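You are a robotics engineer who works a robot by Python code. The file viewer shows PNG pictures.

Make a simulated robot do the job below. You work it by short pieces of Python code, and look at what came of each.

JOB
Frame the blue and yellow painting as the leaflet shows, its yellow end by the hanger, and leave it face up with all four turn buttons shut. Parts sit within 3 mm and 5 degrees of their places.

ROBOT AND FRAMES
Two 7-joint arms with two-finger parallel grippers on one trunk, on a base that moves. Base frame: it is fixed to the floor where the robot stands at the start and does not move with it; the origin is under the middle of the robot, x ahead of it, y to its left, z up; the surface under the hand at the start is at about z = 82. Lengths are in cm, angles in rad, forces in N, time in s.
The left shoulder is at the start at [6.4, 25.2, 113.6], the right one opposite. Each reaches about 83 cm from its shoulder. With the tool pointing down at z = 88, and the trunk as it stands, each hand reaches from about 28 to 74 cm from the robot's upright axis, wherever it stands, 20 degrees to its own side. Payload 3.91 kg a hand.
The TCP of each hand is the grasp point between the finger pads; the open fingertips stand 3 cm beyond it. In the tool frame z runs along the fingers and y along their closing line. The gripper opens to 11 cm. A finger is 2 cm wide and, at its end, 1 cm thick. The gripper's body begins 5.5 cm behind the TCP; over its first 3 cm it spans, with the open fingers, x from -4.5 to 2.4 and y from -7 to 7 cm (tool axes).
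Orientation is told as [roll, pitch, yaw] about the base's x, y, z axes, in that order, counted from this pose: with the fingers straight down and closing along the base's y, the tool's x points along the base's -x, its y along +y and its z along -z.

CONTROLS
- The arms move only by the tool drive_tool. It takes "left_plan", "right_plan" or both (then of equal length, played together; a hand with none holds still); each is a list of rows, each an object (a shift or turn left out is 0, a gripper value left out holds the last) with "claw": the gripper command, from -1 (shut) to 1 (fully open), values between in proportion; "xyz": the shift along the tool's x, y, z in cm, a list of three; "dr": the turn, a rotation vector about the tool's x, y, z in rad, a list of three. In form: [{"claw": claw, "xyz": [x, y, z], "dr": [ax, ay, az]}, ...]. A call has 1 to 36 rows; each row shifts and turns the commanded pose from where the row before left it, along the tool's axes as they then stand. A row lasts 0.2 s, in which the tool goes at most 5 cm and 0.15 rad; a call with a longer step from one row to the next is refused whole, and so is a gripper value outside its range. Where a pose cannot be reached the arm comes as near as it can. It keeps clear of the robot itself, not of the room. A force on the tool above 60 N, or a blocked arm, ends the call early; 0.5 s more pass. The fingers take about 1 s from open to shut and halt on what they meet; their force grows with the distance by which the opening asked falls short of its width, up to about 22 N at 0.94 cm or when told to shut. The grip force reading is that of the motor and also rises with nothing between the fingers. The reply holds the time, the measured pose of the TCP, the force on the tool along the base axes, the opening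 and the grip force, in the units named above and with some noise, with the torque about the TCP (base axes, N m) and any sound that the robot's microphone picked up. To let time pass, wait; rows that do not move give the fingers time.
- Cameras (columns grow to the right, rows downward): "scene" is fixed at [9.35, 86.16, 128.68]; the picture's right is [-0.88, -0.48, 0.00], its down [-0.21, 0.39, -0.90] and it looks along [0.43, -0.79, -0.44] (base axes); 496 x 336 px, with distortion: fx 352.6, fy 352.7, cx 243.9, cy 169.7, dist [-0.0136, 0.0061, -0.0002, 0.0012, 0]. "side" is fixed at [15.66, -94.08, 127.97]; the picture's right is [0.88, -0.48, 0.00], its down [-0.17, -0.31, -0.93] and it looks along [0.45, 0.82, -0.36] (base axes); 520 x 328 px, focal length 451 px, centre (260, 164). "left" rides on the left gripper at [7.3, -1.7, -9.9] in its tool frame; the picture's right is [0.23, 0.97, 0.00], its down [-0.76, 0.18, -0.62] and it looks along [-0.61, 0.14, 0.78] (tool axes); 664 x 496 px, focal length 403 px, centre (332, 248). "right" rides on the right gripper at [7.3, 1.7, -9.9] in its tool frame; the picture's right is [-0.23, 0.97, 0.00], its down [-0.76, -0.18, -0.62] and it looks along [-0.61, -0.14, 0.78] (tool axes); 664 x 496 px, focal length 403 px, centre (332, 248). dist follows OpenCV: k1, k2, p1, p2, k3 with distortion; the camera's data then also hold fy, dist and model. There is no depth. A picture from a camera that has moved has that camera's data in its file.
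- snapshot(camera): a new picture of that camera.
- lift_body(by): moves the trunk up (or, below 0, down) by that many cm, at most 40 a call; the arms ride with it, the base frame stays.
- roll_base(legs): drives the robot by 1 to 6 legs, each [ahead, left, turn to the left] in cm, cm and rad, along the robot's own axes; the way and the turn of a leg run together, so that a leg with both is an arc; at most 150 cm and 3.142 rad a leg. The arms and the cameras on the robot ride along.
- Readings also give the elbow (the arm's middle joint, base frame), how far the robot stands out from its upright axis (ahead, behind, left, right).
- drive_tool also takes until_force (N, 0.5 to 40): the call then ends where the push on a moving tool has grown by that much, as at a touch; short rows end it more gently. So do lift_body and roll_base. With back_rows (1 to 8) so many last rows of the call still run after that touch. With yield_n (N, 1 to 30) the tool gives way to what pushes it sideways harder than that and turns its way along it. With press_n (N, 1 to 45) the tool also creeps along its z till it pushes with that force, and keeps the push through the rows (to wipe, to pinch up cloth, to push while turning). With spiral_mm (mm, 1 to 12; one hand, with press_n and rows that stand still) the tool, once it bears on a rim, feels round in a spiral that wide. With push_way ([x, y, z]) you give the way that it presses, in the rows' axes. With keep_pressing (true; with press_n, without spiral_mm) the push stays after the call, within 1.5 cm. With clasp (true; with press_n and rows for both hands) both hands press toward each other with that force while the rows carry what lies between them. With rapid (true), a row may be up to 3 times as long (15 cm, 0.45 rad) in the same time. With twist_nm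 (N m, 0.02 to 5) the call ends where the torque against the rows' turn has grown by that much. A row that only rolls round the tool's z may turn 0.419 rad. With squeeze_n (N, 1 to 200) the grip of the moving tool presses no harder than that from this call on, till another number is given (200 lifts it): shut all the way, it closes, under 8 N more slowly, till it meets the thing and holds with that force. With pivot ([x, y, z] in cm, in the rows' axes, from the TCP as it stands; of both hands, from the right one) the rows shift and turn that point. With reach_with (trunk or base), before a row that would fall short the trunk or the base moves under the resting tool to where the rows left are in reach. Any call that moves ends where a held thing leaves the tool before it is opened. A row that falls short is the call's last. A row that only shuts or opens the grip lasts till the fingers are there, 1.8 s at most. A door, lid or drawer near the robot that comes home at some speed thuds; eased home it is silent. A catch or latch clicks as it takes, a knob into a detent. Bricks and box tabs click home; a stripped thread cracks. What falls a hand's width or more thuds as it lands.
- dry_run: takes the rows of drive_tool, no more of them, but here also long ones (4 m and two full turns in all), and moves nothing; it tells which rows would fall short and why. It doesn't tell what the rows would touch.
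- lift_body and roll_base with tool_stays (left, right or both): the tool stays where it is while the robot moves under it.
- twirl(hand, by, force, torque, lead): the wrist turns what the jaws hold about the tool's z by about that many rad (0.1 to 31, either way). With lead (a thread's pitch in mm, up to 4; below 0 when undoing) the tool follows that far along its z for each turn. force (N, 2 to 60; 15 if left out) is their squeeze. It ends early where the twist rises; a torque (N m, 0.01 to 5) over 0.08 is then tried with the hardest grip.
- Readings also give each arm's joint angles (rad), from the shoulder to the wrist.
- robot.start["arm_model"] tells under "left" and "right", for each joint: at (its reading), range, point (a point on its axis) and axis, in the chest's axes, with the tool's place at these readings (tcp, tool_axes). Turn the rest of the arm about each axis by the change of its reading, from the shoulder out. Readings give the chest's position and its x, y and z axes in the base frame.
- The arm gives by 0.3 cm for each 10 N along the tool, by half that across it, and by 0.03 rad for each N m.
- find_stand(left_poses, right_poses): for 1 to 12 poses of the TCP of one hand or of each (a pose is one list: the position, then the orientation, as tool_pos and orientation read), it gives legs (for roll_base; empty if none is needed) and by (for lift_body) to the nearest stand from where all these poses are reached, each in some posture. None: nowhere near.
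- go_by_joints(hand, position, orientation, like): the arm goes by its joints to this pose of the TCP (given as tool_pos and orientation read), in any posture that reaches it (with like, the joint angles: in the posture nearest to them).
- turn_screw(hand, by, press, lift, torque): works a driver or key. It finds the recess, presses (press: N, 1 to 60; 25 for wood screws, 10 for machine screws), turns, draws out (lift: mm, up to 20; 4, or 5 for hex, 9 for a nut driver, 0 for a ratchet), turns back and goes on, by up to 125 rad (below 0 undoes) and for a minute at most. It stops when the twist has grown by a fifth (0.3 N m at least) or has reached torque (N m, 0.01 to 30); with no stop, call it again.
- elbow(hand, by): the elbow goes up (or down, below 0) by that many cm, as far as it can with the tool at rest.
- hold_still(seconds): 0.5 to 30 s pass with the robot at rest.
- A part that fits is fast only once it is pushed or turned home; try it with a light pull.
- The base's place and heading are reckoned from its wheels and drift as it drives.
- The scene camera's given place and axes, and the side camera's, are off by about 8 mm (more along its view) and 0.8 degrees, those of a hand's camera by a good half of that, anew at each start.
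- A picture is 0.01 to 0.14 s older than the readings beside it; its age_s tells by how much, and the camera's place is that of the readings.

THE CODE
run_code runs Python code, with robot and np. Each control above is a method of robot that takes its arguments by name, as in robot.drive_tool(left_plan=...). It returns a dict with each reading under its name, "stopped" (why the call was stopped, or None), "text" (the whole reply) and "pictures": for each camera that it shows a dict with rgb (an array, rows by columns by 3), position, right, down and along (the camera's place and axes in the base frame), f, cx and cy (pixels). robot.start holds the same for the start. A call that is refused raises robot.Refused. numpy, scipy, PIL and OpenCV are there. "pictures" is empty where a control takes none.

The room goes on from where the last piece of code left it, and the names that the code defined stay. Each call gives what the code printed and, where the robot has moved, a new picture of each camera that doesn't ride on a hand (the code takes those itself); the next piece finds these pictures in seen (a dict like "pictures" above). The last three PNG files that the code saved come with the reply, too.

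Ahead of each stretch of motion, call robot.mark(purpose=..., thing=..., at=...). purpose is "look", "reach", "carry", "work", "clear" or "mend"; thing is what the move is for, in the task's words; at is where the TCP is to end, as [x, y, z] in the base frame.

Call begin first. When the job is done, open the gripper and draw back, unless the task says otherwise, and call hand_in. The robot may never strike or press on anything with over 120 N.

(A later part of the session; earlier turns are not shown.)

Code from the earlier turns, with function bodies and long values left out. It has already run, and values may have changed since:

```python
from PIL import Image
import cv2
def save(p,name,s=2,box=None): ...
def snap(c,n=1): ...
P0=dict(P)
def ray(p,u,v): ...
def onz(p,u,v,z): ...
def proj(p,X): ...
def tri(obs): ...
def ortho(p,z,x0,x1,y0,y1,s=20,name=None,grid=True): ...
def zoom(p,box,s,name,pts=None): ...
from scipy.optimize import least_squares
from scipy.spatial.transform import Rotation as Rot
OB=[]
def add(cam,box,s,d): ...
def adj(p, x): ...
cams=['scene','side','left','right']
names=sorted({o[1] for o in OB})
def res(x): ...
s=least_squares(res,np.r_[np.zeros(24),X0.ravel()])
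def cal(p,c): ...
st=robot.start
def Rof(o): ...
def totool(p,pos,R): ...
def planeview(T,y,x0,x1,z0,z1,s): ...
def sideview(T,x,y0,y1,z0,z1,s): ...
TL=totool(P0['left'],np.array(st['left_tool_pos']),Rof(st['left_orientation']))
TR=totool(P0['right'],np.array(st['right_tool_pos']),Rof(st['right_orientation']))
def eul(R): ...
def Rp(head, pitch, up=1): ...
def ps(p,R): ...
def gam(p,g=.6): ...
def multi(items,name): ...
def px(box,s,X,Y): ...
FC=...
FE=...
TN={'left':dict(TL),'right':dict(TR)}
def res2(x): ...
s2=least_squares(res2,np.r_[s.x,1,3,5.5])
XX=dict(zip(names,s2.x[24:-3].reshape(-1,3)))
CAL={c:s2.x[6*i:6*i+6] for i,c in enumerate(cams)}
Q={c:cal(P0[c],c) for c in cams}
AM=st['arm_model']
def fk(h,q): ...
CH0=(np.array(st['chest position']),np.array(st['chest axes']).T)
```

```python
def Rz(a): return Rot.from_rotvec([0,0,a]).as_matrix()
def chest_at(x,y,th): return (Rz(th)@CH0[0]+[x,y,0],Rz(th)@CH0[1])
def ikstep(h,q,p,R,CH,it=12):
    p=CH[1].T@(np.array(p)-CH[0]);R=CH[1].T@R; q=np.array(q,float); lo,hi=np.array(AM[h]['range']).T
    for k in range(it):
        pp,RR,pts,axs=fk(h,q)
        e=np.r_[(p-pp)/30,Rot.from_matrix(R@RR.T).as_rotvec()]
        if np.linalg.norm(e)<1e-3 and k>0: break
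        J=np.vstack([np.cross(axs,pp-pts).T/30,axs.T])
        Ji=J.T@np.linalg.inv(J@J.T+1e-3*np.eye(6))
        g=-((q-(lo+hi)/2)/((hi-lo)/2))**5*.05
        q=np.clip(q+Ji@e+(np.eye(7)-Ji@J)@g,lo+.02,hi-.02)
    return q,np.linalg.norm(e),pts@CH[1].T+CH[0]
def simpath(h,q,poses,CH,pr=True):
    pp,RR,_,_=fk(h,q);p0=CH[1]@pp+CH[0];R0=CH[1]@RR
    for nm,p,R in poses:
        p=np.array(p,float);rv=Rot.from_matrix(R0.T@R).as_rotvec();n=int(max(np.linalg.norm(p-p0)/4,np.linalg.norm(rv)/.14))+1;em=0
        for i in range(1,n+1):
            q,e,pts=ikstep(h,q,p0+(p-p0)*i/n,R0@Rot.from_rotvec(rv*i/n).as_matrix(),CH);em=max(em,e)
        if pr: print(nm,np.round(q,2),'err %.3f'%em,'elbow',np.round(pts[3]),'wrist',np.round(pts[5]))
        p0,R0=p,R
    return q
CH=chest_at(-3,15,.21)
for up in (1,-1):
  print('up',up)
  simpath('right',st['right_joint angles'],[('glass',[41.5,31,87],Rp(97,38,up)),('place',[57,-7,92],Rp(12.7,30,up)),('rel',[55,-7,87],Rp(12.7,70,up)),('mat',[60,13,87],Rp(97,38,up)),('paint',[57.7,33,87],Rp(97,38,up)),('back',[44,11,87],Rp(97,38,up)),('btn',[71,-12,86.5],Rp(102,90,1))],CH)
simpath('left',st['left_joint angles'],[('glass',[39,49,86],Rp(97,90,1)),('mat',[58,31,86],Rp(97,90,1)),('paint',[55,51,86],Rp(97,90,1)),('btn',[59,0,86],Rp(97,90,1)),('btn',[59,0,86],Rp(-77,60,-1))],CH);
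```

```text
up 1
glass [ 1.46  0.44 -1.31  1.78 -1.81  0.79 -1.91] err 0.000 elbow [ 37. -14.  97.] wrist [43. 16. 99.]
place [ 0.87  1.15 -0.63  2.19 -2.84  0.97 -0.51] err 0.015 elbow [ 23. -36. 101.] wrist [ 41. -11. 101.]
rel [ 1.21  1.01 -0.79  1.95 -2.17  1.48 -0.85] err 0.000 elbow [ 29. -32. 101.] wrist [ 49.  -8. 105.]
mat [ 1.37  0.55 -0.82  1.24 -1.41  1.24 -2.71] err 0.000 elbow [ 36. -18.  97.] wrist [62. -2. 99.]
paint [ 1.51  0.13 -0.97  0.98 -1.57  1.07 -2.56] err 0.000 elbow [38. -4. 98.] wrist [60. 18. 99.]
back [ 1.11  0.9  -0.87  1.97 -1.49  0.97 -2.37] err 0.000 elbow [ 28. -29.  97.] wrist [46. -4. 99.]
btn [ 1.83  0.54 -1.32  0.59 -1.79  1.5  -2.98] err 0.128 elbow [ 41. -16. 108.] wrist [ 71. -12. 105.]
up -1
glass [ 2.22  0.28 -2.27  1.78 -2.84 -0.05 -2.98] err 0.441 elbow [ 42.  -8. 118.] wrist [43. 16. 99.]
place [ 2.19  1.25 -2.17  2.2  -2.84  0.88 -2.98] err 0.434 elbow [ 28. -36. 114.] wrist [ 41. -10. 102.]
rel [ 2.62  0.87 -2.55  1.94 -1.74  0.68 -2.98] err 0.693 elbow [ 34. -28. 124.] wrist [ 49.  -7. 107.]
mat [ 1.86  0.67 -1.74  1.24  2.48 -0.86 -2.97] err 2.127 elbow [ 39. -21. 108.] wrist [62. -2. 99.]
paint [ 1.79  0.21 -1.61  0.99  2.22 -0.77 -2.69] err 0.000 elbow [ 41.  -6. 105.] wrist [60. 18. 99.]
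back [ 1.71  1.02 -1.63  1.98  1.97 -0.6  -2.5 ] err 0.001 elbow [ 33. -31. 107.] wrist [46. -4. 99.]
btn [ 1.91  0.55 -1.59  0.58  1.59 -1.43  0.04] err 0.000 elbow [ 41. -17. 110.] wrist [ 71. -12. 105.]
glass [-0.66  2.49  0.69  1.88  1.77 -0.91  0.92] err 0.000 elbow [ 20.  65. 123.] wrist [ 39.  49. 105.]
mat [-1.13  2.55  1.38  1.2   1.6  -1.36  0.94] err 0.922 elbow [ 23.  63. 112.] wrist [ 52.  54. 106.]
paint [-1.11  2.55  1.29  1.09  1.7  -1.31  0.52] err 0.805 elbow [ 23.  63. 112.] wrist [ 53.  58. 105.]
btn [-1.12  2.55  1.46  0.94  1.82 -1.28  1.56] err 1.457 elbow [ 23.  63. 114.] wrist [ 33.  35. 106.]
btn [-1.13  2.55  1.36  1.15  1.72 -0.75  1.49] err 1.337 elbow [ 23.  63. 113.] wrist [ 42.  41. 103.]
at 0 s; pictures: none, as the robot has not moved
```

```python
for i in range(4):
    p=robot.snapshot(camera='right')['pictures']['right']; print(p['position'],p['along'],p['right'])
def show(r,keys=('tool_pos','orientation','contact_force','moment','finger_gap','grip_force','joint angles','elbow'),hands=('left','right')):
    print('t',r.get('t'),'stopped',r['stopped'])
    for h in hands: print(h,{k:r.get(h+'_'+k) for k in keys})
robot.mark(purpose='reach',thing='glass',at=[39.5,49.5,86])
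r=robot.roll_base(legs=[[-1,11,0.18]]); print(r['text']); LAST=r
P1={c:snap(c,4) for c in ['left','right']}
save(P1['left'],'l.png',1.6);save(P1['right'],'r.png',1.6)
```

```text
[ 42.35  -1.13 119.89] [ 0.608 -0.141 -0.781] [0.226 0.974 0.001]
[ 42.35  -1.13 119.89] [ 0.608 -0.141 -0.781] [0.226 0.974 0.001]
[ 42.35  -1.13 119.89] [ 0.608 -0.141 -0.781] [0.226 0.974 0.001]
[ 42.35  -1.13 119.89] [ 0.608 -0.141 -0.781] [0.226 0.974 0.001]
t: 1.8
left_tool_pos: [26.05, 46.72, 111.73]
left_orientation: [0.001, 0.002, 0.174]
left_contact_force: [-0.2, 0.6, 1.2]
left_moment: [0.0, -0.01, 0.0]
left_finger_gap: 11.0
left_grip_force: 0.1
left_joint angles: [0.227, 2.061, 0.67, 2.264, 2.18, -1.543, 0.909]
left_elbow: [1.73, 65.63, 129.91]
right_tool_pos: [47.64, 16.24, 109.89]
right_orientation: [0.0, -0.001, 0.17]
right_contact_force: [0.2, -0.1, 0.5]
right_moment: [0.03, 0.01, -0.01]
right_finger_gap: 11.0
right_grip_force: 0.0
right_joint angles: [2.178, 0.23, -1.293, 1.489, -1.456, 1.888, -1.845]
right_elbow: [41.71, -12.23, 118.9]
trunk travel left (down, up): [-40.0, 11.5]
robot x, y, heading: [-1.75, 10.8, 0.171]
stands out: [54.4, 29.1, 61.4, 37.1]
chest position: [2.62, 11.34, 114.53]
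chest axes: [[0.879, 0.1531, -0.4516], [-0.1712, 0.9852, 0.0007], [0.445, 0.0767, 0.8922]]
at 2 s; pictures: scene, side, l.png, r.png
```

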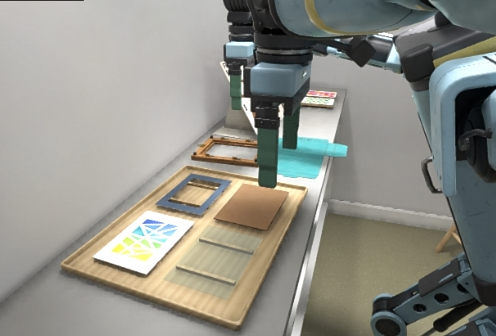

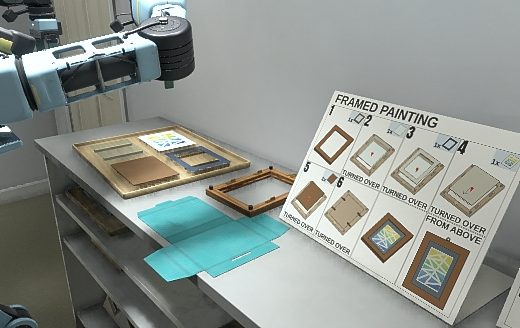

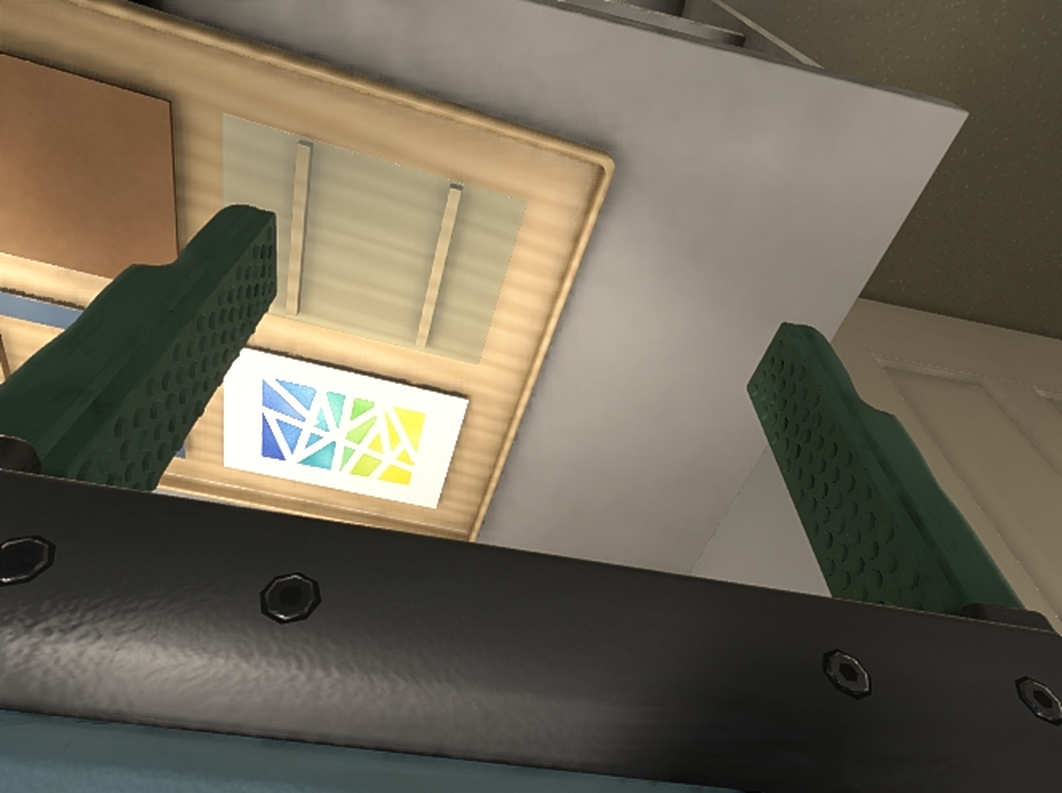

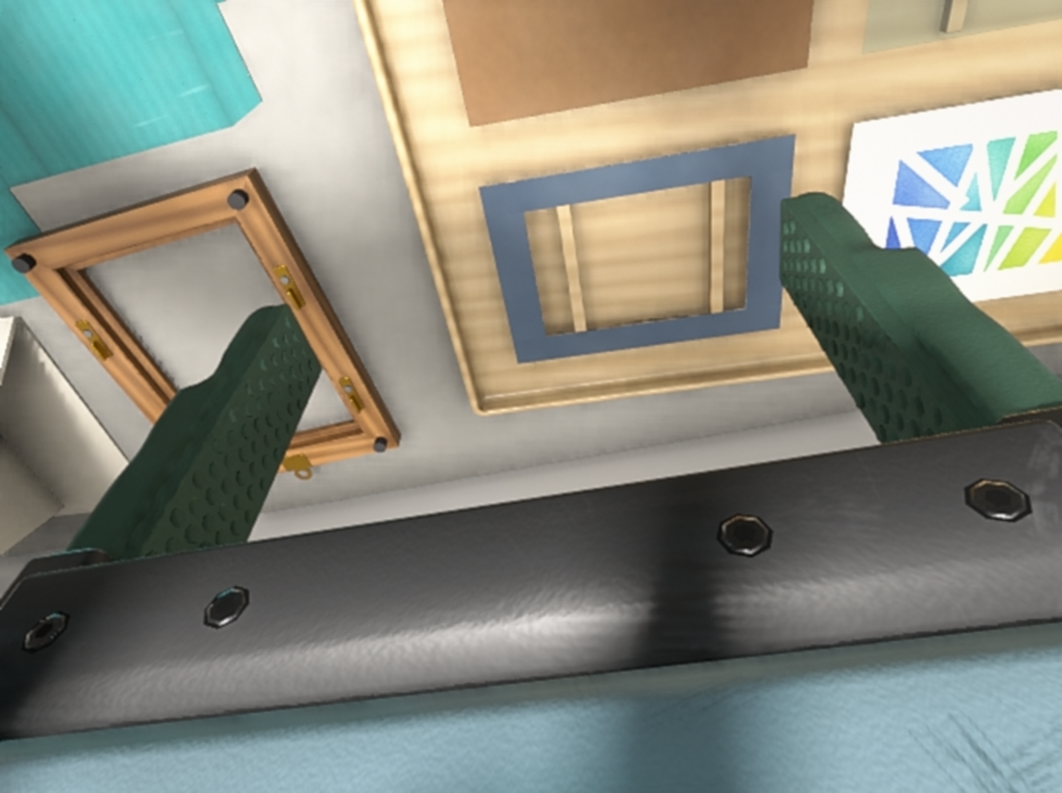

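```python
def patches(p,pts,name,half=14,s=8,cols=6,g=1):
    ims=[];info={}
    for k,X in pts.items():
        uv=proj(p,X) if len(X)==3 else np.array(X,float)
        if not(0<=uv[0]<p['rgb'].shape[1] and 0<=uv[1]<p['rgb'].shape[0]): continue
        n=2*half*s; gx,gy=np.meshgrid((np.arange(n)-n/2)/s+uv[0],(np.arange(n)-n/2)/s+uv[1])
        im=cv2.remap(p['rgb'],gx.astype(np.float32),gy.astype(np.float32),cv2.INTER_CUBIC)
        if g!=1: im=(255*(im/255.)**g).astype(np.uint8)
        cv2.drawMarker(im,(n//2,n//2),(255,0,255),0,9,1);cv2.putText(im,k,(3,14),0,.5,(255,0,0),1)
        i=len(ims); info[k]=(uv,(i%cols)*n+n//2,(i//cols)*n+n//2,s); ims.append(im)
    while len(ims)%cols: ims.append(np.zeros_like(ims[0]))
    Image.fromarray(np.vstack([np.hstack(ims[i:i+cols]) for i in range(0,len(ims),cols)])).save(name); return info
def pick(info,k,X,Y):
    uv,cx,cy,s=info[k]; return uv+np.array([X-cx,Y-cy])/s
XX['gFL']=XX['gNL']+XX['gFR']-XX['gNR']
iL=patches(cal(P1['left'],'left'),{k:XX[k] for k in ['bNL','gNR','gNL','gFL','pNL','pFL','pFR']},'a.png')
iR=patches(cal(P1['right'],'right'),{k:XX[k] for k in ['bFR','bFL','gFR','pNR','mNR','mNL','mFL','mFR','iNR','iFR','fNL','fNLb','fNR','fFL','kNL','kNR','kFL','notch']},'b.png')
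```

```text
at 2 s; pictures: a.png, b.png
```

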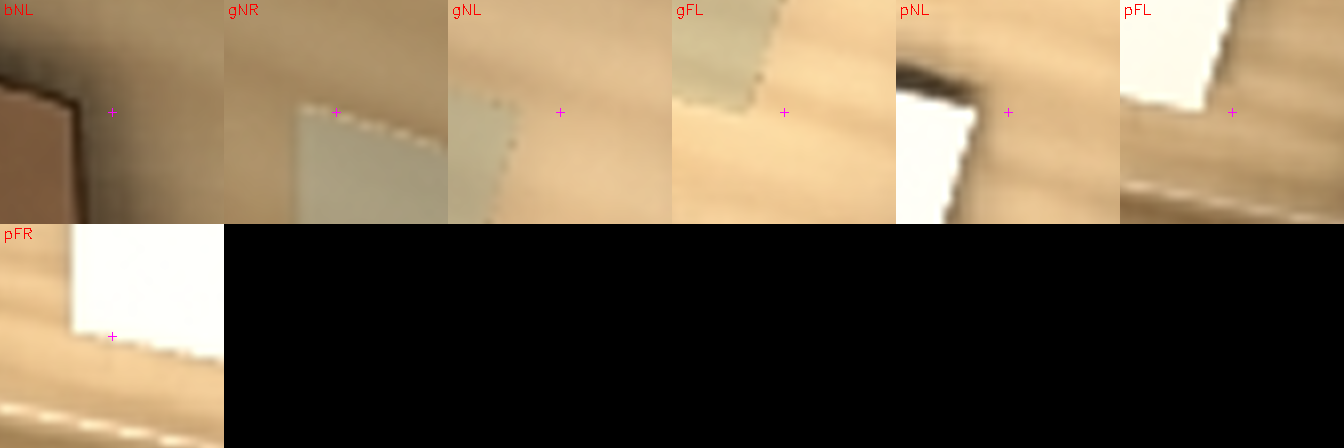

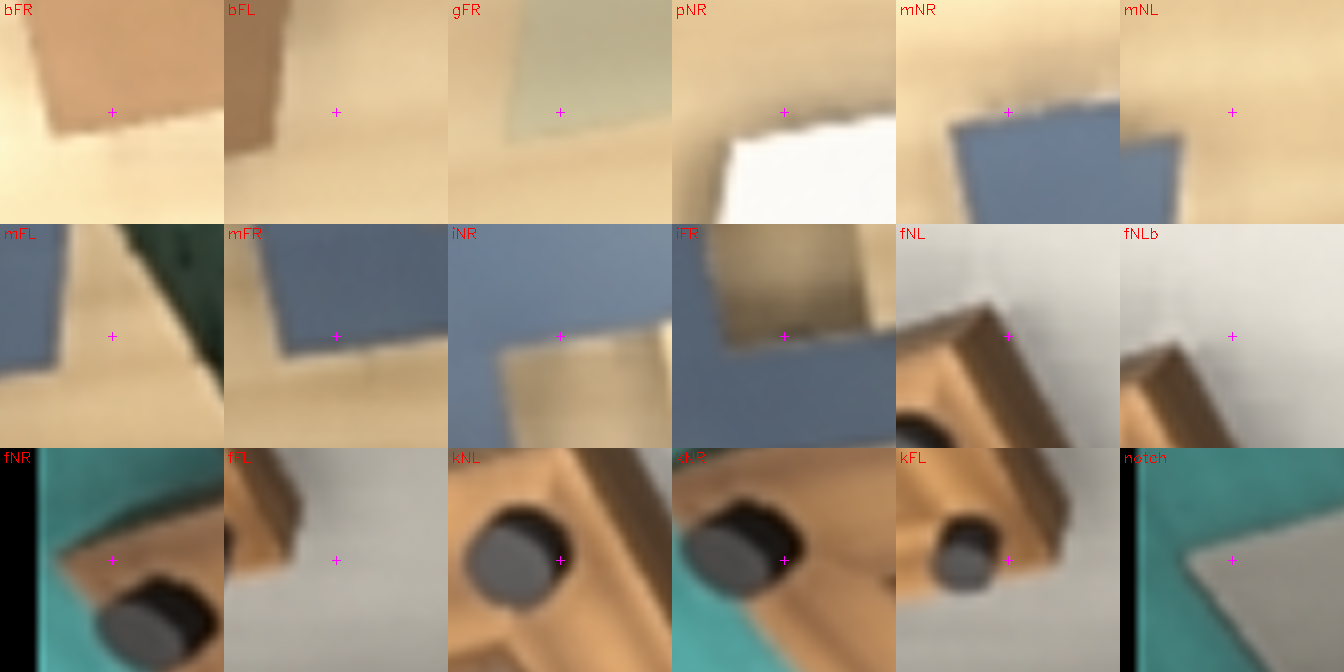

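```python
VW={c+'0':(c,P0[c],0) for c in cams}; VW['left1']=('left',P1['left'],1); VW['right1']=('right',P1['right'],1)
O2=[(c+'0',k,np.array([u,v])) for c,k,u,v in OB]
for k,xy in dict(bNL=(73,106),gNR=(300,105),gNL=(522,102),gFL=(749,112),pNL=(977,111),pFL=(1203,113),pFR=(73,332)).items(): O2.append(('left1',k,pick(iL,k,*xy)))
for k,xy in dict(bFR=(52,139),bFL=(274,148),gFR=(503,146),pNR=(731,142),mNR=(949,125),mNL=(1184,134),mFL=(57,369),mFR=(281,359),iNR=(497,352),iFR=(725,353),fNL=(949,346),fNLb=(1178,341),fNR=(54,558),fFL=(293,563),kNL=(511,566),kNR=(727,561),kFL=(964,569),notch=(1183,556)).items(): O2.append(('right1',k,pick(iR,k,*xy)))
GROUPS=[['bNR','bNL','bFL','bFR'],['mNR','mNL','mFL','mFR','iFR','iNR','pNR','pNL','pFL','pFR','gNL','gNR','gFR','gFL'],['kNL','kNR','kFL','kFR'],['fNL','fNR','fFL'],['fNLb','fNRb','notch']]
ZFIX={}
def drift(p,d):
    q=dict(p);R=Rz(d[2]);q['position']=R@p['position']+[d[0],d[1],0]
    for k in ['right','down','along']:q[k]=R@p[k]
    return q
def BA():
    global XX,CAL,DR,VQ
    nm=sorted({o[1] for o in O2}); vs=list(VW); nv=len(vs)
    def un(x): return x[:24].reshape(4,6),x[24:27],x[27:30],x[30:30+6*nv].reshape(-1,6),dict(zip(nm,x[30+6*nv:].reshape(-1,3)))
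    def views(C,d,N):
        out={}
        for j,v in enumerate(vs):
            c,p,e=VW[v]; q=adj(p,C[cams.index(c)]+N[j]); q['cx']=p['cx']-.5;q['cy']=p['cy']-.5
            out[v]=drift(q,d) if e==0 else q
        return out
    def f(x):
        C,(w,zt,g),d,N,X=un(x); V=views(C,d,N)
        r=[(proj(V[v],X[k])-uv)/.45 for v,k,uv in O2]
        for i in range(4):
            k=1 if i<2 else .55; r+=[C[i,:3]/(np.array([.5,.5,.8])*k),C[i,3:]/(.009*k)]
        r+=[(N/[.05,.05,.05,.001,.001,.001]).ravel(),d/[1,1,.02],[(w-1)/.08,(zt-3)/.1,(g-5.53)/.04]]
        for gr in GROUPS:
            z=np.array([X[k][2] for k in gr]); r.append((z-z.mean())/.04)
        for k,(z,sg) in ZFIX.items(): r.append([(X[k][2]-z)/sg])
        for i,c in [(2,'left'),(3,'right')]:
            T=adj(TN[c],C[i])
            for sx,sy,uv in FC[c]: r.append((proj(T,[sx*w,sy*g,zt])-uv-.5)/.8)
            for sx,sy,uv in FE[c]:
                a=proj(T,[sx*w,sy*g,zt]);b=proj(T,[sx*w,sy*g,-3]);dd=(b-a)/np.linalg.norm(b-a);e=uv+.5-a
                r.append([(dd[0]*e[1]-dd[1]*e[0])])
        return np.concatenate(r)
    x0=np.r_[np.array([CAL[c] for c in cams]).ravel(),1,3,5.5,np.zeros(3+6*nv),np.array([XX[k] for k in nm]).ravel()]
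    so=least_squares(f,x0,loss='soft_l1',f_scale=2,x_scale='jac',max_nfev=25); C,fg,DR,N,X=un(so.x); XX.update(X); CAL=dict(zip(cams,C)); VQ=views(C,DR,N)
    print(so.cost,C,fg,DR)
BA()
for k in sorted(XX): print(k,XX[k])
def sheet(n):
    c=np.array([XX[n+k] for k in ['NR','NL','FL','FR']]); L=(c[1]+c[2]-c[0]-c[3])/2; W=(c[3]+c[2]-c[0]-c[1])/2
    return c.mean(0),np.linalg.norm(L),np.linalg.norm(W),np.degrees(np.arctan2(L[1],L[0]))
for n in 'gmpb': print(n,sheet(n))
```

```text
42.12018082300203 [[-0.276  0.003  0.346 -0.004 -0.008  0.004]
 [ 0.176  0.016 -1.161 -0.     0.003  0.009]
 [ 0.074 -0.206  0.437  0.001 -0.008 -0.005]
 [ 0.024  0.219  0.056  0.001 -0.    -0.005]] [0.967 2.985 5.544] [-0.043 -0.315 -0.005]
bFL [48.502 30.242 83.247]
bFR [50.517 12.497 83.238]
bNL [35.914 28.796 83.257]
bNR [37.914 11.117 83.243]
fFL [73.903  4.294 83.294]
fNL [52.475 -0.477 83.301]
fNLb [52.48  -0.491 81.898]
fNR [ 56.197 -17.014  83.311]
fNRb [ 56.25  -17.017  81.908]
gFL [46.05  50.672 83.115]
gFR [48.067 32.928 83.112]
gNL [33.437 49.221 83.088]
gNR [35.463 31.518 83.116]
iFR [64.392 16.15  83.121]
iNR [55.563 15.169 83.108]
kFL [73.133  3.102 84.1  ]
kFR [ 76.342 -11.392  84.119]
kNL [53.63  -1.243 84.111]
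kNR [ 56.893 -15.759  84.139]
mFL [64.537 31.79  83.124]
mFR [66.55  14.027 83.116]
mNL [51.886 30.341 83.114]
mNR [53.921 12.621 83.109]
notch [ 52.972 -15.783  81.856]
pFL [62.192 52.604 83.132]
pFR [64.279 34.853 83.119]
pNL [49.531 51.162 83.11 ]
pNR [51.474 33.372 83.12 ]
g (array([40.754, 41.085, 83.108]), np.float64(17.83843099325406), np.float64(12.688997983311829), np.float64(96.50733063056909))
m (array([59.224, 22.195, 83.116]), np.float64(17.856135852683625), np.float64(12.719717074176243), np.float64(96.50845338749534))
p (array([56.869, 42.998, 83.12 ]), np.float64(17.88438905455766), np.float64(12.816570773120716), np.float64(96.46757913161149))
b (array([43.212, 20.663, 83.246]), np.float64(17.82508577349198), np.float64(12.67507110794398), np.float64(96.46736519499788))
at 2 s; pictures: none, as the robot has not moved
```

```python
from scipy.interpolate import PchipInterpolator
Zv=np.array([0,0,1.])
def hv(deg): return np.array([np.cos(np.radians(deg)),np.sin(np.radians(deg)),0])
def cur(h,r=None):
    r=r or LAST; return np.array(r[h+'_tool_pos'],float),Rof(r[h+'_orientation'])
def claw(g): return float(np.clip(g/5.5-1,-1,1))
def seg(p0,R0,p1,R1,dp=3.5,dr=.13,n=None):
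    rv=Rot.from_matrix(R0.T@R1).as_rotvec(); p1=np.array(p1,float)
    n=n or max(1,int(np.ceil(max(np.linalg.norm(p1-p0)/dp,np.linalg.norm(rv)/dr))))
    return [(p0+(p1-p0)*i/n,R0@Rot.from_rotvec(rv*i/n).as_matrix()) for i in range(1,n+1)]
def path(p0,R0,wps,dp=3.5,dr=.13,n=None,smooth=True):
    # smooth path through waypoints [(p,R)], resampled evenly
    ps_=[np.array(p0,float)]+[np.array(w[0],float) for w in wps]; Rs=[R0]+[w[1] for w in wps]
    t=[0]
    for i in range(len(wps)): t.append(t[-1]+max(np.linalg.norm(ps_[i+1]-ps_[i])/dp,Rot.from_matrix(Rs[i].T@Rs[i+1]).magnitude()/dr,1e-3))
    qs=[Rot.from_matrix(R).as_quat() for R in Rs]
    for i in range(1,len(qs)):
        if qs[i]@qs[i-1]<0: qs[i]=-qs[i]
    n=n or max(1,int(np.ceil(t[-1]*1.08)))
    tt=np.linspace(0,t[-1],n+1)[1:]
    P_=PchipInterpolator(t,np.array(ps_))(tt) if smooth and len(wps)>1 else np.stack([np.interp(tt,t,np.array(ps_)[:,k]) for k in range(3)],1)
    from scipy.spatial.transform import Slerp
    R_=Slerp(t,Rot.from_quat(qs))(np.clip(tt,0,t[-1])).as_matrix()
    return list(zip(P_,R_))
def rows(p0,R0,poses,gaps=None):
    out=[]
    for i,(p,R) in enumerate(poses):
        row={'xyz':[float(v) for v in R0.T@(p-p0)],'dr':[float(v) for v in Rot.from_matrix(R0.T@R).as_rotvec()]}
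        g=gaps if gaps is None or np.isscalar(gaps) else gaps[i]
        if g is not None: row['claw']=claw(g)
        out.append(row);p0,R0=p,R
    return out
def chest(r=None):
    r=r or LAST; return np.array(r['chest position']),np.array(r['chest axes']).T
SH={n:sheet(n)[0] for n in 'gmpb'}; HS=96.5; U=hv(HS)
RL=Rp(HS-180,78,-1)
def press_pos(n,ztip,inset=0.9):
    tip=SH[n]+U*(8.9-inset); tip[2]=ztip; return tip-3*RL[:,2]
p,R=cur('left')
print(robot.dry_run(left_plan=rows(p,R,[(press_pos('g',84.5),RL),(press_pos('g',82.5),RL),(press_pos('g',92),RL),(press_pos('m',86),RL),(press_pos('m',82.5),RL),(press_pos('p',90),RL),(press_pos('p',82.5),RL)]))['text'])
qL=simpath('left',[-1.2,.8,.8,1.8,1.5,-1.5,1.2],[('g',press_pos('g',85),RL),('m',press_pos('m',85),RL),('p',press_pos('p',85),RL),('b',press_pos('b',85),RL),('g',press_pos('g',85),RL)],chest())
qL=simpath('left',[1.5,.6,1.0,1.8,1.5,1.5,1.2],[('g',press_pos('g',85),RL),('m',press_pos('m',85),RL),('p',press_pos('p',85),RL),('b',press_pos('b',85),RL),('g',press_pos('g',85),RL)],chest())
qL=simpath('left',[1.5,.6,-1.0,1.8,-1.5,1.5,-1.2],[('g',press_pos('g',85),RL),('m',press_pos('m',85),RL),('p',press_pos('p',85),RL),('b',press_pos('b',85),RL),('g',press_pos('g',85),RL)],chest())
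```

```text
left hand would fall short: row 4, 5, 6 (row 4: joint 1, 2 at its end (1 is at the shoulder); short by 8.1 cm and 0.0 rad; another posture of the arm reaches the last pose; with reach_with the robot looks for a place from which the rows are in reach)
g [-0.7   2.15  0.81  1.85  1.88 -0.99  0.59] err 0.000 elbow [ 14.  66. 120.] wrist [ 39.  54. 107.]
m [-1.1   2.55  1.34  1.18  1.82 -1.21  0.72] err 0.530 elbow [ 26.  57. 113.] wrist [ 55.  48. 107.]
p [-1.06  2.53  1.22  1.01  1.99 -1.26  0.24] err 0.414 elbow [ 26.  58. 114.] wrist [ 55.  55. 107.]
b [-0.9   2.55  1.09  1.89  1.72 -0.98  1.16] err 0.041 elbow [ 26.  58. 118.] wrist [ 42.  34. 107.]
g [-0.8   2.1   0.96  1.85  1.81 -1.07  0.61] err 0.000 elbow [ 14.  67. 118.] wrist [ 39.  54. 107.]
g [ 1.5  -0.38  1.09  1.89  2.03  1.99  1.97] err 0.429 elbow [29. 32. 99.] wrist [ 35.  60. 109.]
m [ 1.46 -0.38  0.51  1.09  2.63  1.93  2.98] err 0.534 elbow [29. 30. 98.] wrist [ 57.  41. 106.]
p [ 1.63 -0.23  0.93  1.01  2.38  1.89  2.55] err 0.197 elbow [ 31.  37. 102.] wrist [ 55.  55. 107.]
b [ 1.01 -0.38  0.2   1.96  2.42  1.99  2.67] err 0.793 elbow [20. 28. 88.] wrist [ 40.  40. 108.]
g [ 1.49 -0.38  1.07  1.89  2.05  1.99  1.98] err 0.829 elbow [29. 31. 98.] wrist [ 35.  60. 109.]
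g [ 1.48  1.07 -1.07  1.85 -1.65  1.51 -2.49] err 0.000 elbow [ 11.  67. 105.] wrist [ 39.  54. 107.]
m [ 1.75  0.28 -1.24  1.07 -1.76  1.51 -2.47] err 0.000 elbow [ 30.  48. 105.] wrist [ 58.  35. 107.]
p [ 1.76  0.62 -1.24  1.01 -1.65  1.53 -2.85] err 0.000 elbow [ 25.  58. 107.] wrist [ 55.  55. 107.]
b [ 1.69  0.63 -1.35  1.89 -1.75  1.47 -1.99] err 0.000 elbow [ 24.  58. 104.] wrist [ 42.  33. 107.]
g [ 1.67  1.1  -1.31  1.85 -1.59  1.41 -2.49] err 0.000 elbow [ 12.  67. 108.] wrist [ 39.  54. 107.]
at 2 s; pictures: scene, side
```

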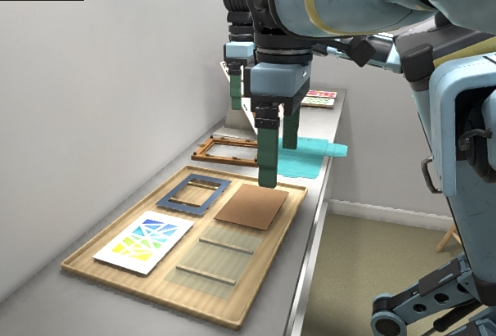

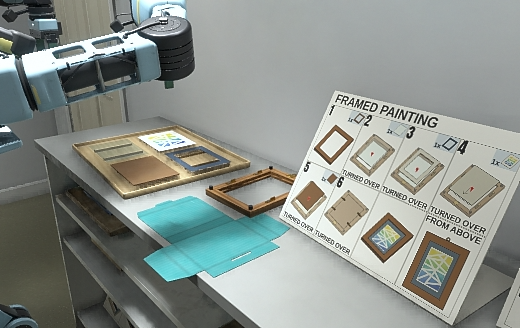

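```python
pt=press_pos('g',91)
q1,e,_=ikstep('left',[1.67,1.1,-1.31,1.85,1.55,-1.41,0.65],pt,RL,chest(),30); print(q1,e)
q0=np.array(LAST['left_joint angles']);CH=chest()
tr=np.array([CH[1]@fk('left',q0+(q1-q0)*t)[0]+CH[0] for t in np.linspace(0,1,8)]);print(tr)
assert tr[:,2].min()>92
robot.mark(purpose='reach',thing='glass',at=[float(v) for v in press_pos('g',83.5)])
r=robot.go_by_joints(hand='left',position=[float(v) for v in pt],orientation=[float(v) for v in eul(RL)],like=[float(v) for v in q1]);LAST=r;print(r['text'],pt,eul(RL))
P2=snap('left',4);save(P2,'l.png',1.6)
```

```text
[ 1.767  1.109 -1.262  1.871  1.638 -1.534  0.685] 8.855532301884198e-05
[[ 25.949  46.78  111.775]
 [ 26.362  51.999 110.812]
 [ 26.841  55.717 108.395]
 [ 28.081  57.472 104.961]
 [ 30.323  57.192 101.247]
 [ 33.328  55.239  97.946]
 [ 36.611  52.38   95.464]
 [ 39.778  49.651  93.933]]
t: 6.0
left_tool_pos: [39.6, 49.69, 93.99]
left_orientation: [-0.207, -0.002, 0.115]
left_contact_force: [0.6, -1.1, 0.7]
left_moment: [-0.01, 0.0, -0.05]
left_finger_gap: 11.0
left_grip_force: 0.0
left_joint angles: [1.724, 1.103, -1.206, 1.876, 1.621, -1.557, 0.691]
left_elbow: [11.91, 67.18, 109.26]
right_tool_pos: [47.7, 16.39, 109.98]
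right_orientation: [0.0, -0.001, 0.171]
right_contact_force: [-0.6, -0.9, -0.1]
right_moment: [0.01, 0.02, -0.01]
right_finger_gap: 11.0
right_grip_force: 0.1
right_joint angles: [2.18, 0.23, -1.292, 1.489, -1.456, 1.89, -1.845]
right_elbow: [41.71, -12.23, 118.9]
trunk travel left (down, up): [-40.0, 11.5]
robot x, y, heading: [-1.77, 10.84, 0.171]
stands out: [54.3, 29.1, 61.1, 37.0]
chest position: [2.54, 11.31, 114.45]
chest axes: [[0.8789, 0.153, -0.4519], [-0.1715, 0.9852, 0.0], [0.4452, 0.0775, 0.8921]] [39.778 49.653 93.934] [-0.209  0.     0.113]
at 6 s; pictures: scene, side, l.png
```

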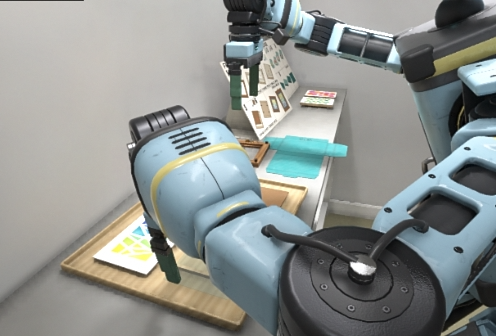

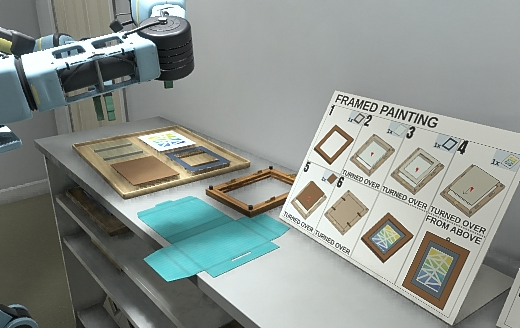

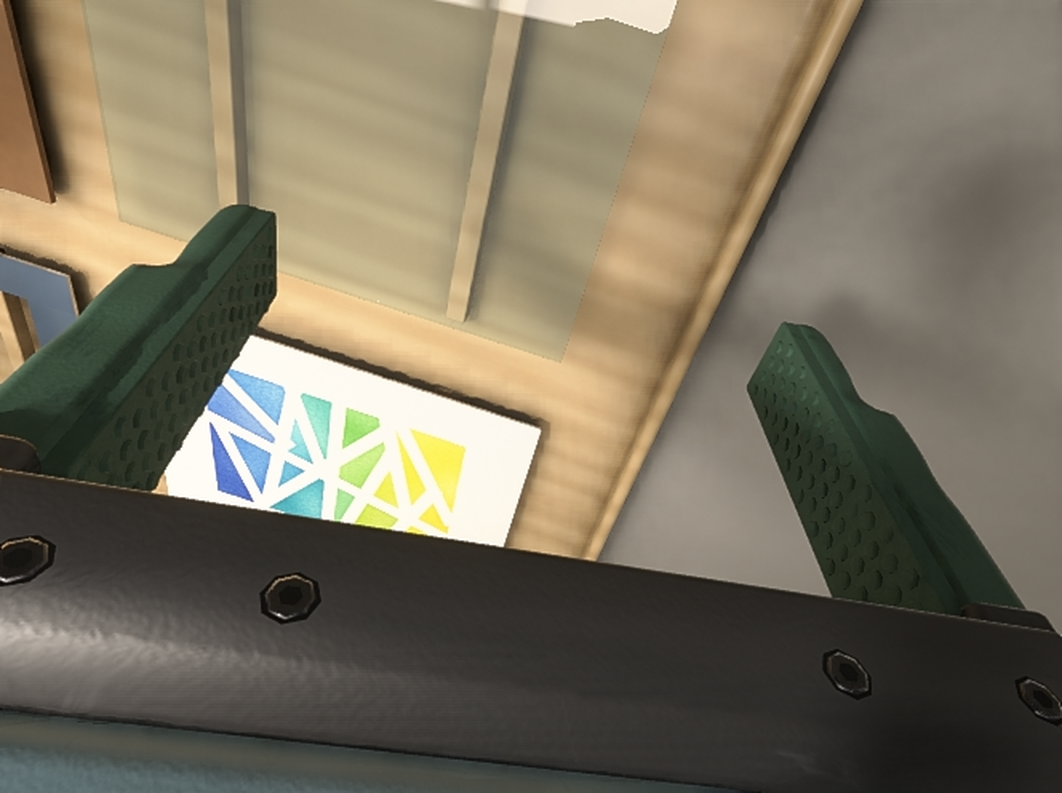

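```python
CMD={}
def padpose(T,head,pitch,g,up=1):
    R=Rp(head,pitch,up); return np.array(T,float)-3*R[:,2]+(g/2)*up*R[:,1],R
def go(L=None,R_=None,gl=None,gr=None,dry=False,start=None,quiet=False,**kw):
    global LAST
    plans={}; n=max(len(x) for x in (L,R_) if x is not None)
    for h,po,g in (('left',L,gl),('right',R_,gr)):
        if po is None: continue
        if g is not None and not np.isscalar(g): g=list(g)+[g[-1]]*(n-len(g))
        po=list(po)+[po[-1]]*(n-len(po)); plans[h+'_plan']=rows(*here(h),po,g)
    if dry: print(robot.dry_run(**plans)['text']); return
    r=robot.drive_tool(**plans,**kw); LAST=r
    for h,po in (('left',L),('right',R_)):
        if po is None: continue
        p,R=cur(h); e=p-po[-1][0]; er=Rot.from_matrix(R@po[-1][1].T).as_rotvec()
        CMD[h]=po[-1] if (r['stopped'] is None and np.linalg.norm(e)<.35 and np.linalg.norm(er)<.02) else None
        if not quiet: print(h,'t',r['t'],'pos',p,'err',e,er,'F',r[h+'_contact_force'],'M',r[h+'_moment'],'gap',r[h+'_finger_gap'],r[h+'_grip_force'],'q',np.round(r[h+'_joint angles'],2))
    ex=[l for l in r['text'].split('\n') if not l.startswith(('t:','left_','right_','trunk','robot x','stands','chest'))]
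    if r['stopped'] or ex: print('STOP',r['stopped'],ex)
    return r
def here(h): return CMD.get(h) or cur(h)
FLOOR=82.3; AL=38
def pickT(n,s=2.0,clear=.15):
    T=SH[n]+U*(-8.76+s*np.cos(np.radians(AL))); T[2]=FLOOR+2.6-s*np.sin(np.radians(AL))-clear; return T
pr,Rr=padpose(pickT('g'),HS,AL,3.5); pre=(pr-4.5*Rr[:,2],Rr)
Rp_=path(*here('right'),[pre],dp=2.5,dr=.12); Lp=path(*here('left'),[(press_pos('g',83.9),RL)],n=len(Rp_))
print(len(Rp_)); go(Lp,Rp_,0,3.5,dry=True)
iL=patches(cal(P2,'left'),{k:XX[k] for k in ['bFL','gFR','gFL','pNL','mNL']},'a.png')
robot.mark(purpose='reach',thing='glass',at=[float(v) for v in pr])
go(Lp,Rp_,0,3.5)
P3={c:snap(c,4) for c in ['left','right']}
save(P3['left'],'l.png',1.6);save(P3['right'],'r.png',1.6)
```

```text
11
every row is in reach
left t 8.7 pos [39.88 49.55 86.82] err [ 0.102 -0.103 -0.014] [-0.001  0.003  0.002] F [-0.1, -0.1, 0.2] M [0.02, -0.01, 0.0] gap 0.0 17.4 q [ 1.6   1.08 -1.25  1.83  1.52 -1.42  0.65]
right t 8.7 pos [41.99 28.9  89.5 ] err [-0.125 -0.245 -0.015] [-0.003  0.001  0.001] F [-0.5, 0.4, -0.1] M [0.0, -0.01, 0.0] gap 3.49 0.1 q [ 1.51  0.32 -1.29  1.73 -1.83  0.85 -1.85]
STOP None ["left joints allow a turn about the tool's z of: [3.665, -2.269]", "right joints allow a turn about the tool's z of: [5.236, -1.222]"]
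at 9 s; pictures: scene, side, a.png, l.png, r.png
```

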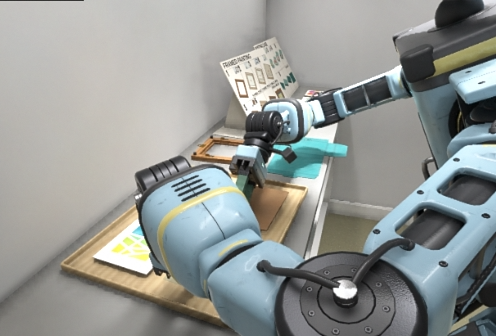

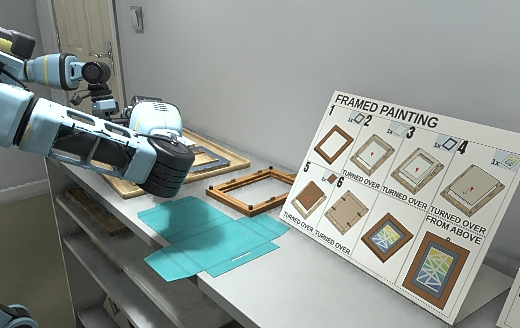

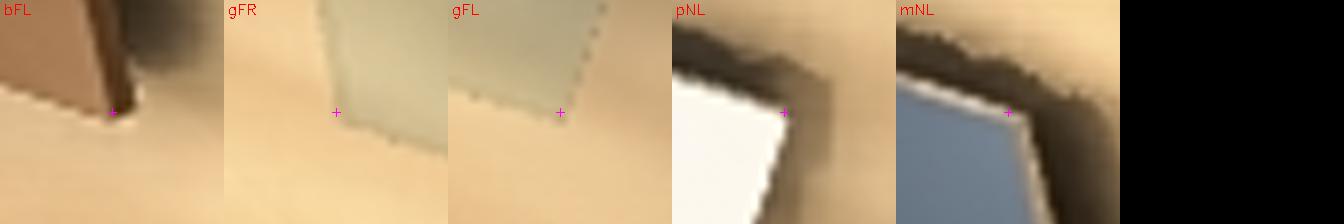

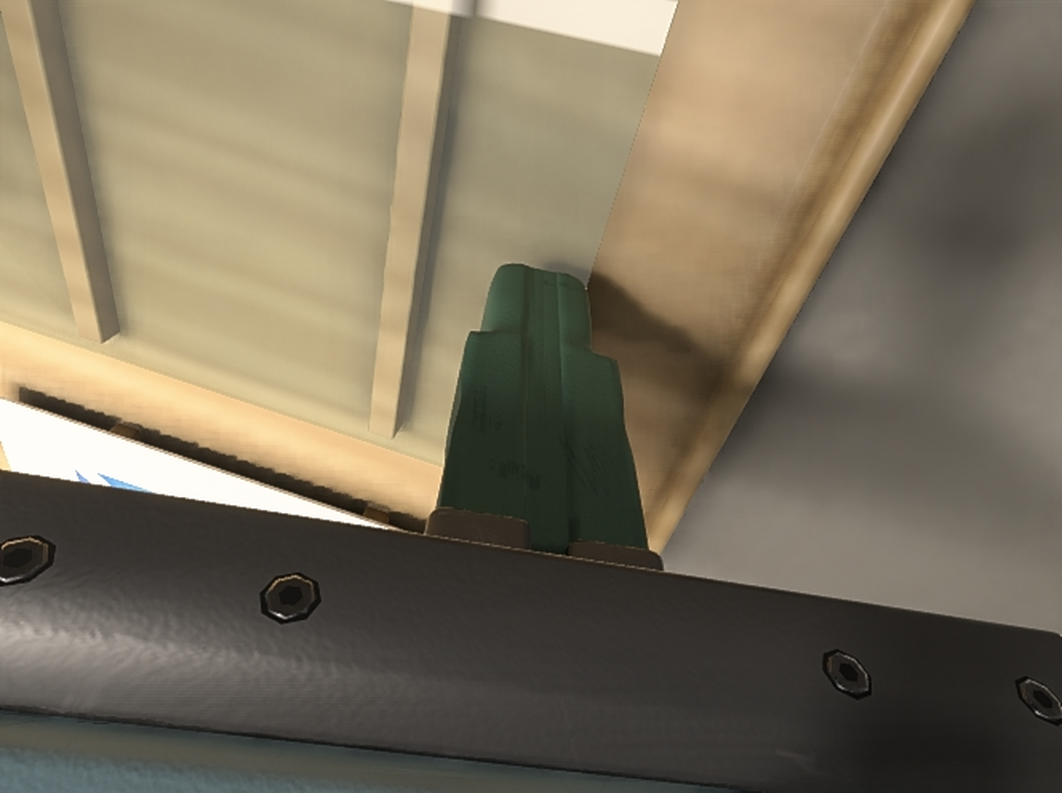

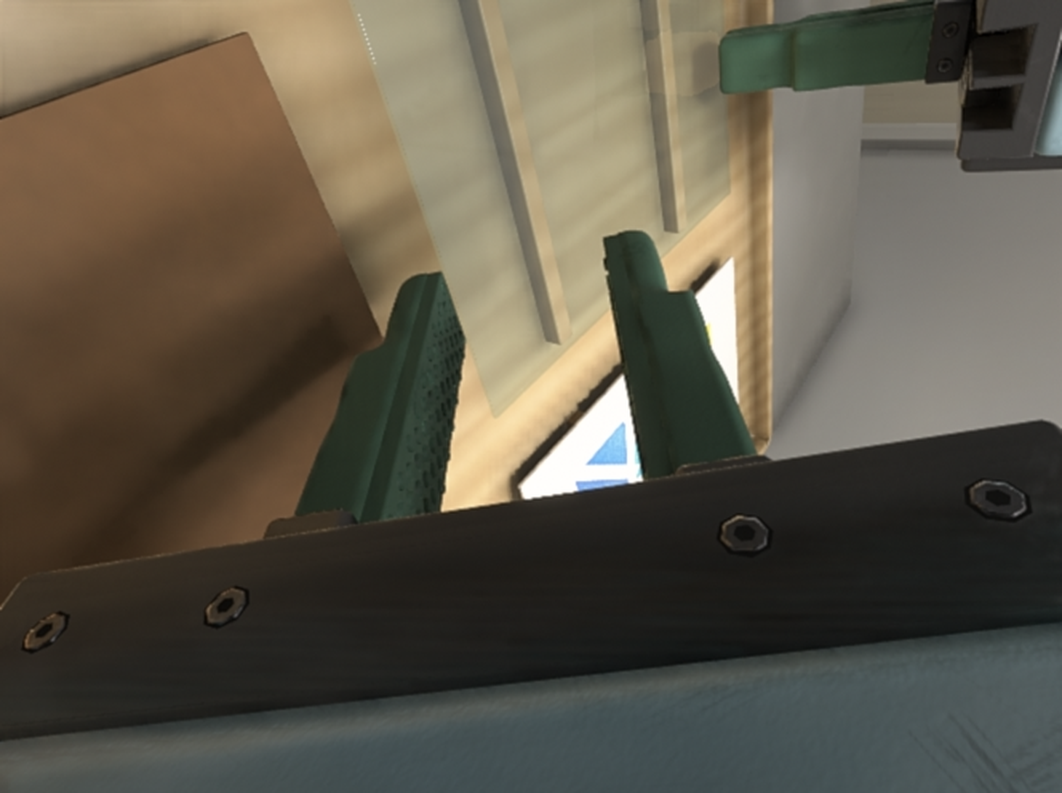

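```python
LOG=[]
def fkpose(h,r=None):
    r=r or LAST; c=chest(r); p,R,_,_=fk(h,r[h+'_joint angles']); return c[1]@p+c[0],c[1]@R
print([fkpose(h)[0]-cur(h)[0] for h in ('left','right')])
robot.mark(purpose='work',thing='glass',at=[float(v) for v in press_pos('g',82.5)])
r=go(seg(*here('left'),press_pos('g',82.4),RL,n=9),until_force=5.5)
P4={c:snap(c,4) for c in ['left','right']}
save(P4['left'],'l.png',1.6);save(P4['right'],'r.png',1.6)
print(cur('left')[0]+3*cur('left')[1][:,2],cur('right')[0],[fkpose(h)[0]-cur(h)[0] for h in ('left','right')])
```

```text
[array([-0.06 ,  0.043, -0.035]), array([ 0.009, -0.065, -0.032])]
left t 11.0 pos [39.93 49.59 85.91] err [ 0.152 -0.063  0.576] [-0.001  0.003  0.002] F [-0.2, -0.1, 1.2] M [0.02, 0.01, -0.01] gap 0.0 17.2 q [ 1.58  1.08 -1.25  1.83  1.51 -1.41  0.64]
STOP stopped in row 9 (left hand): the force on the tool changed by as much as was asked; the commanded pose now lies on the row's line, as far along as the tool got ["left joints allow a turn about the tool's z of: [3.665, -2.269]", "stopped in row 9 (left hand): the force on the tool changed by as much as was asked; the commanded pose now lies on the row's line, as far along as the tool got"]
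[39.993 48.968 82.976] [41.98 28.88 89.51] [array([-0.047, -0.119, -0.048]), array([ 0.014, -0.055, -0.042])]
at 11 s; pictures: scene, side, l.png, r.png
```

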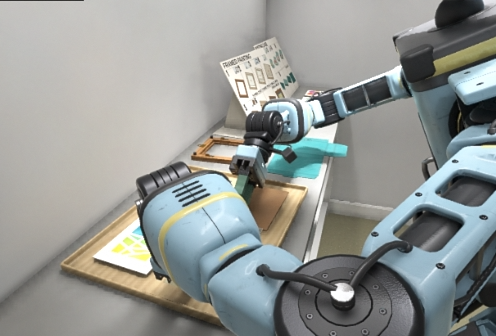

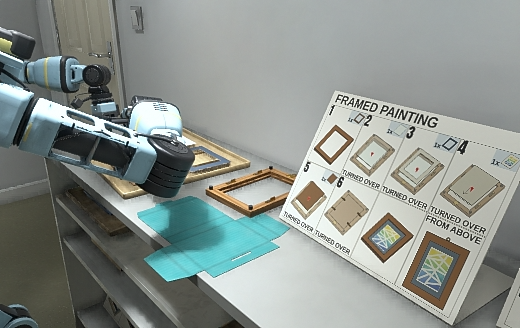

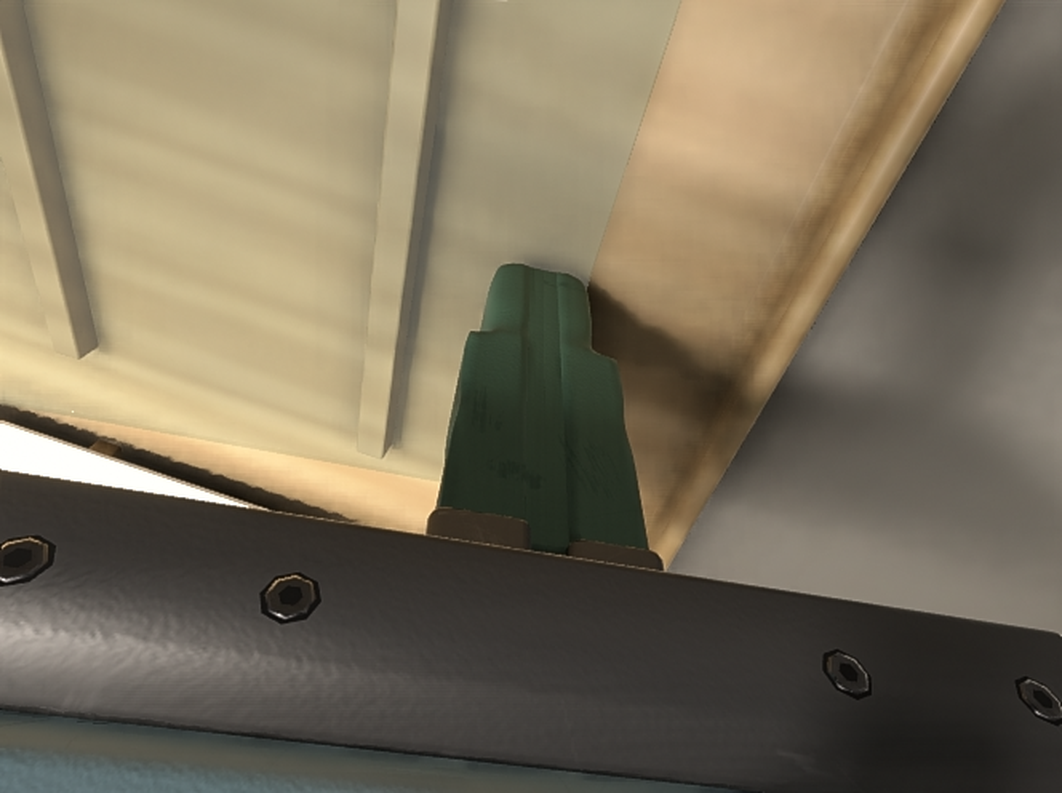

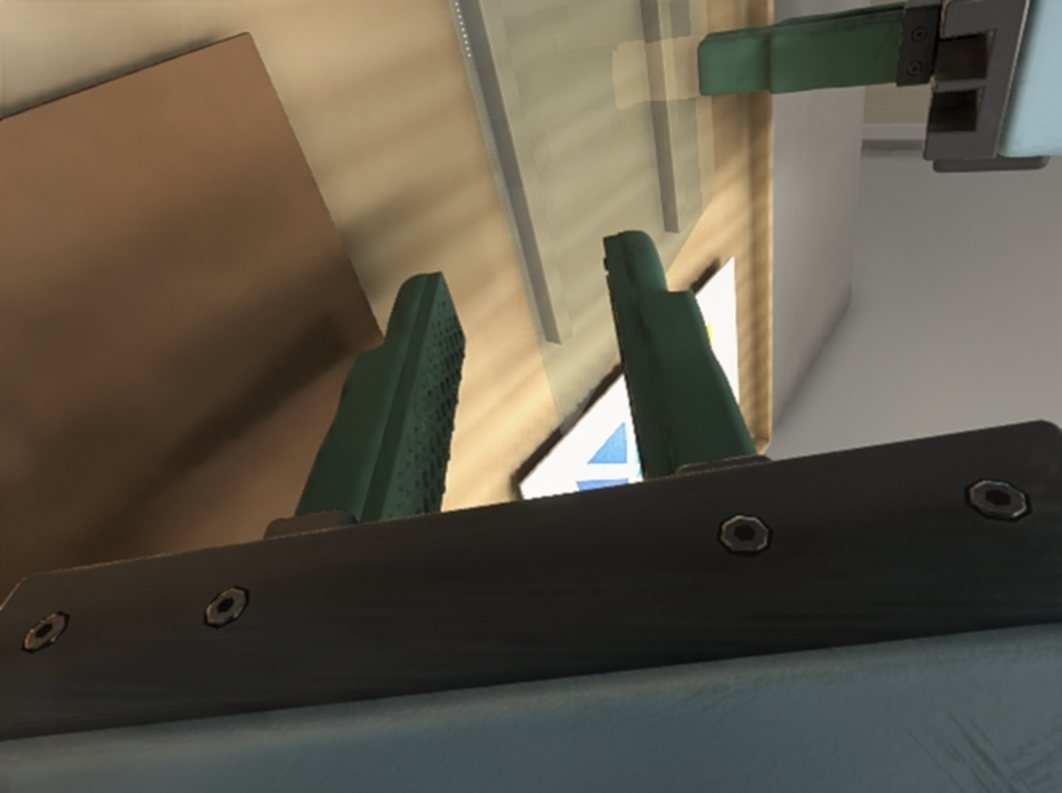

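```python
def onplane(p,u,v,p0,n):
    d=ray(p,u,v); return p['position']+d*((np.array(p0)-p['position'])@n)/(d@n)
def S16(X,Y): return (X/1.6-.5,Y/1.6-.5)
qr=cal(P4['right'],'right');ql=cal(P4['left'],'left');qr3=cal(P3['right'],'right')
for X,Y in [(462,30),(510,230),(558,428)]: print('raised',onplane(qr,*S16(X,Y),SH['g']-8.77*U,U))
for X,Y in [(365,30),(420,200),(495,417)]: print('flat',onplane(qr3,*S16(X,Y),SH['g']-8.9*U,U))
for X,Y in [(727,10),(731,190)]: print('far flat',onplane(qr3,*S16(X,Y),SH['g']+8.9*U,U))
for X,Y in [(706,10),(714,195)]: print('far down',onplane(qr,*S16(X,Y),SH['g']+8.87*U,U))
def padpts(h,g,up=1,pose=None):
    p,R=pose or cur(h); return [p+R@[x,-up*g/2,3] for x in (-1,1)]
multi([(gam(qr),(240,0,460,300),3,[proj(qr,X) for X in padpts('right',3.5)]),(gam(ql),(200,240,280,310),9)],'a.png')
iR=patches(qr3,{k:XX[k] for k in ['bNL','gFR','gFL','pNL','pNR']},'b.png',g=.7)
```

```text
raised [36.452 31.768 86.452]
raised [40.764 32.259 86.329]
raised [47.29  33.003 86.162]
flat [36.217 31.61  83.624]
flat [40.167 32.06  83.504]
flat [47.688 32.917 83.525]
far flat [38.172 49.748 83.564]
far flat [45.745 50.611 83.466]
far down [38.077 49.707 82.649]
far down [46.044 50.615 82.578]
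at 11 s; pictures: a.png, b.png
```

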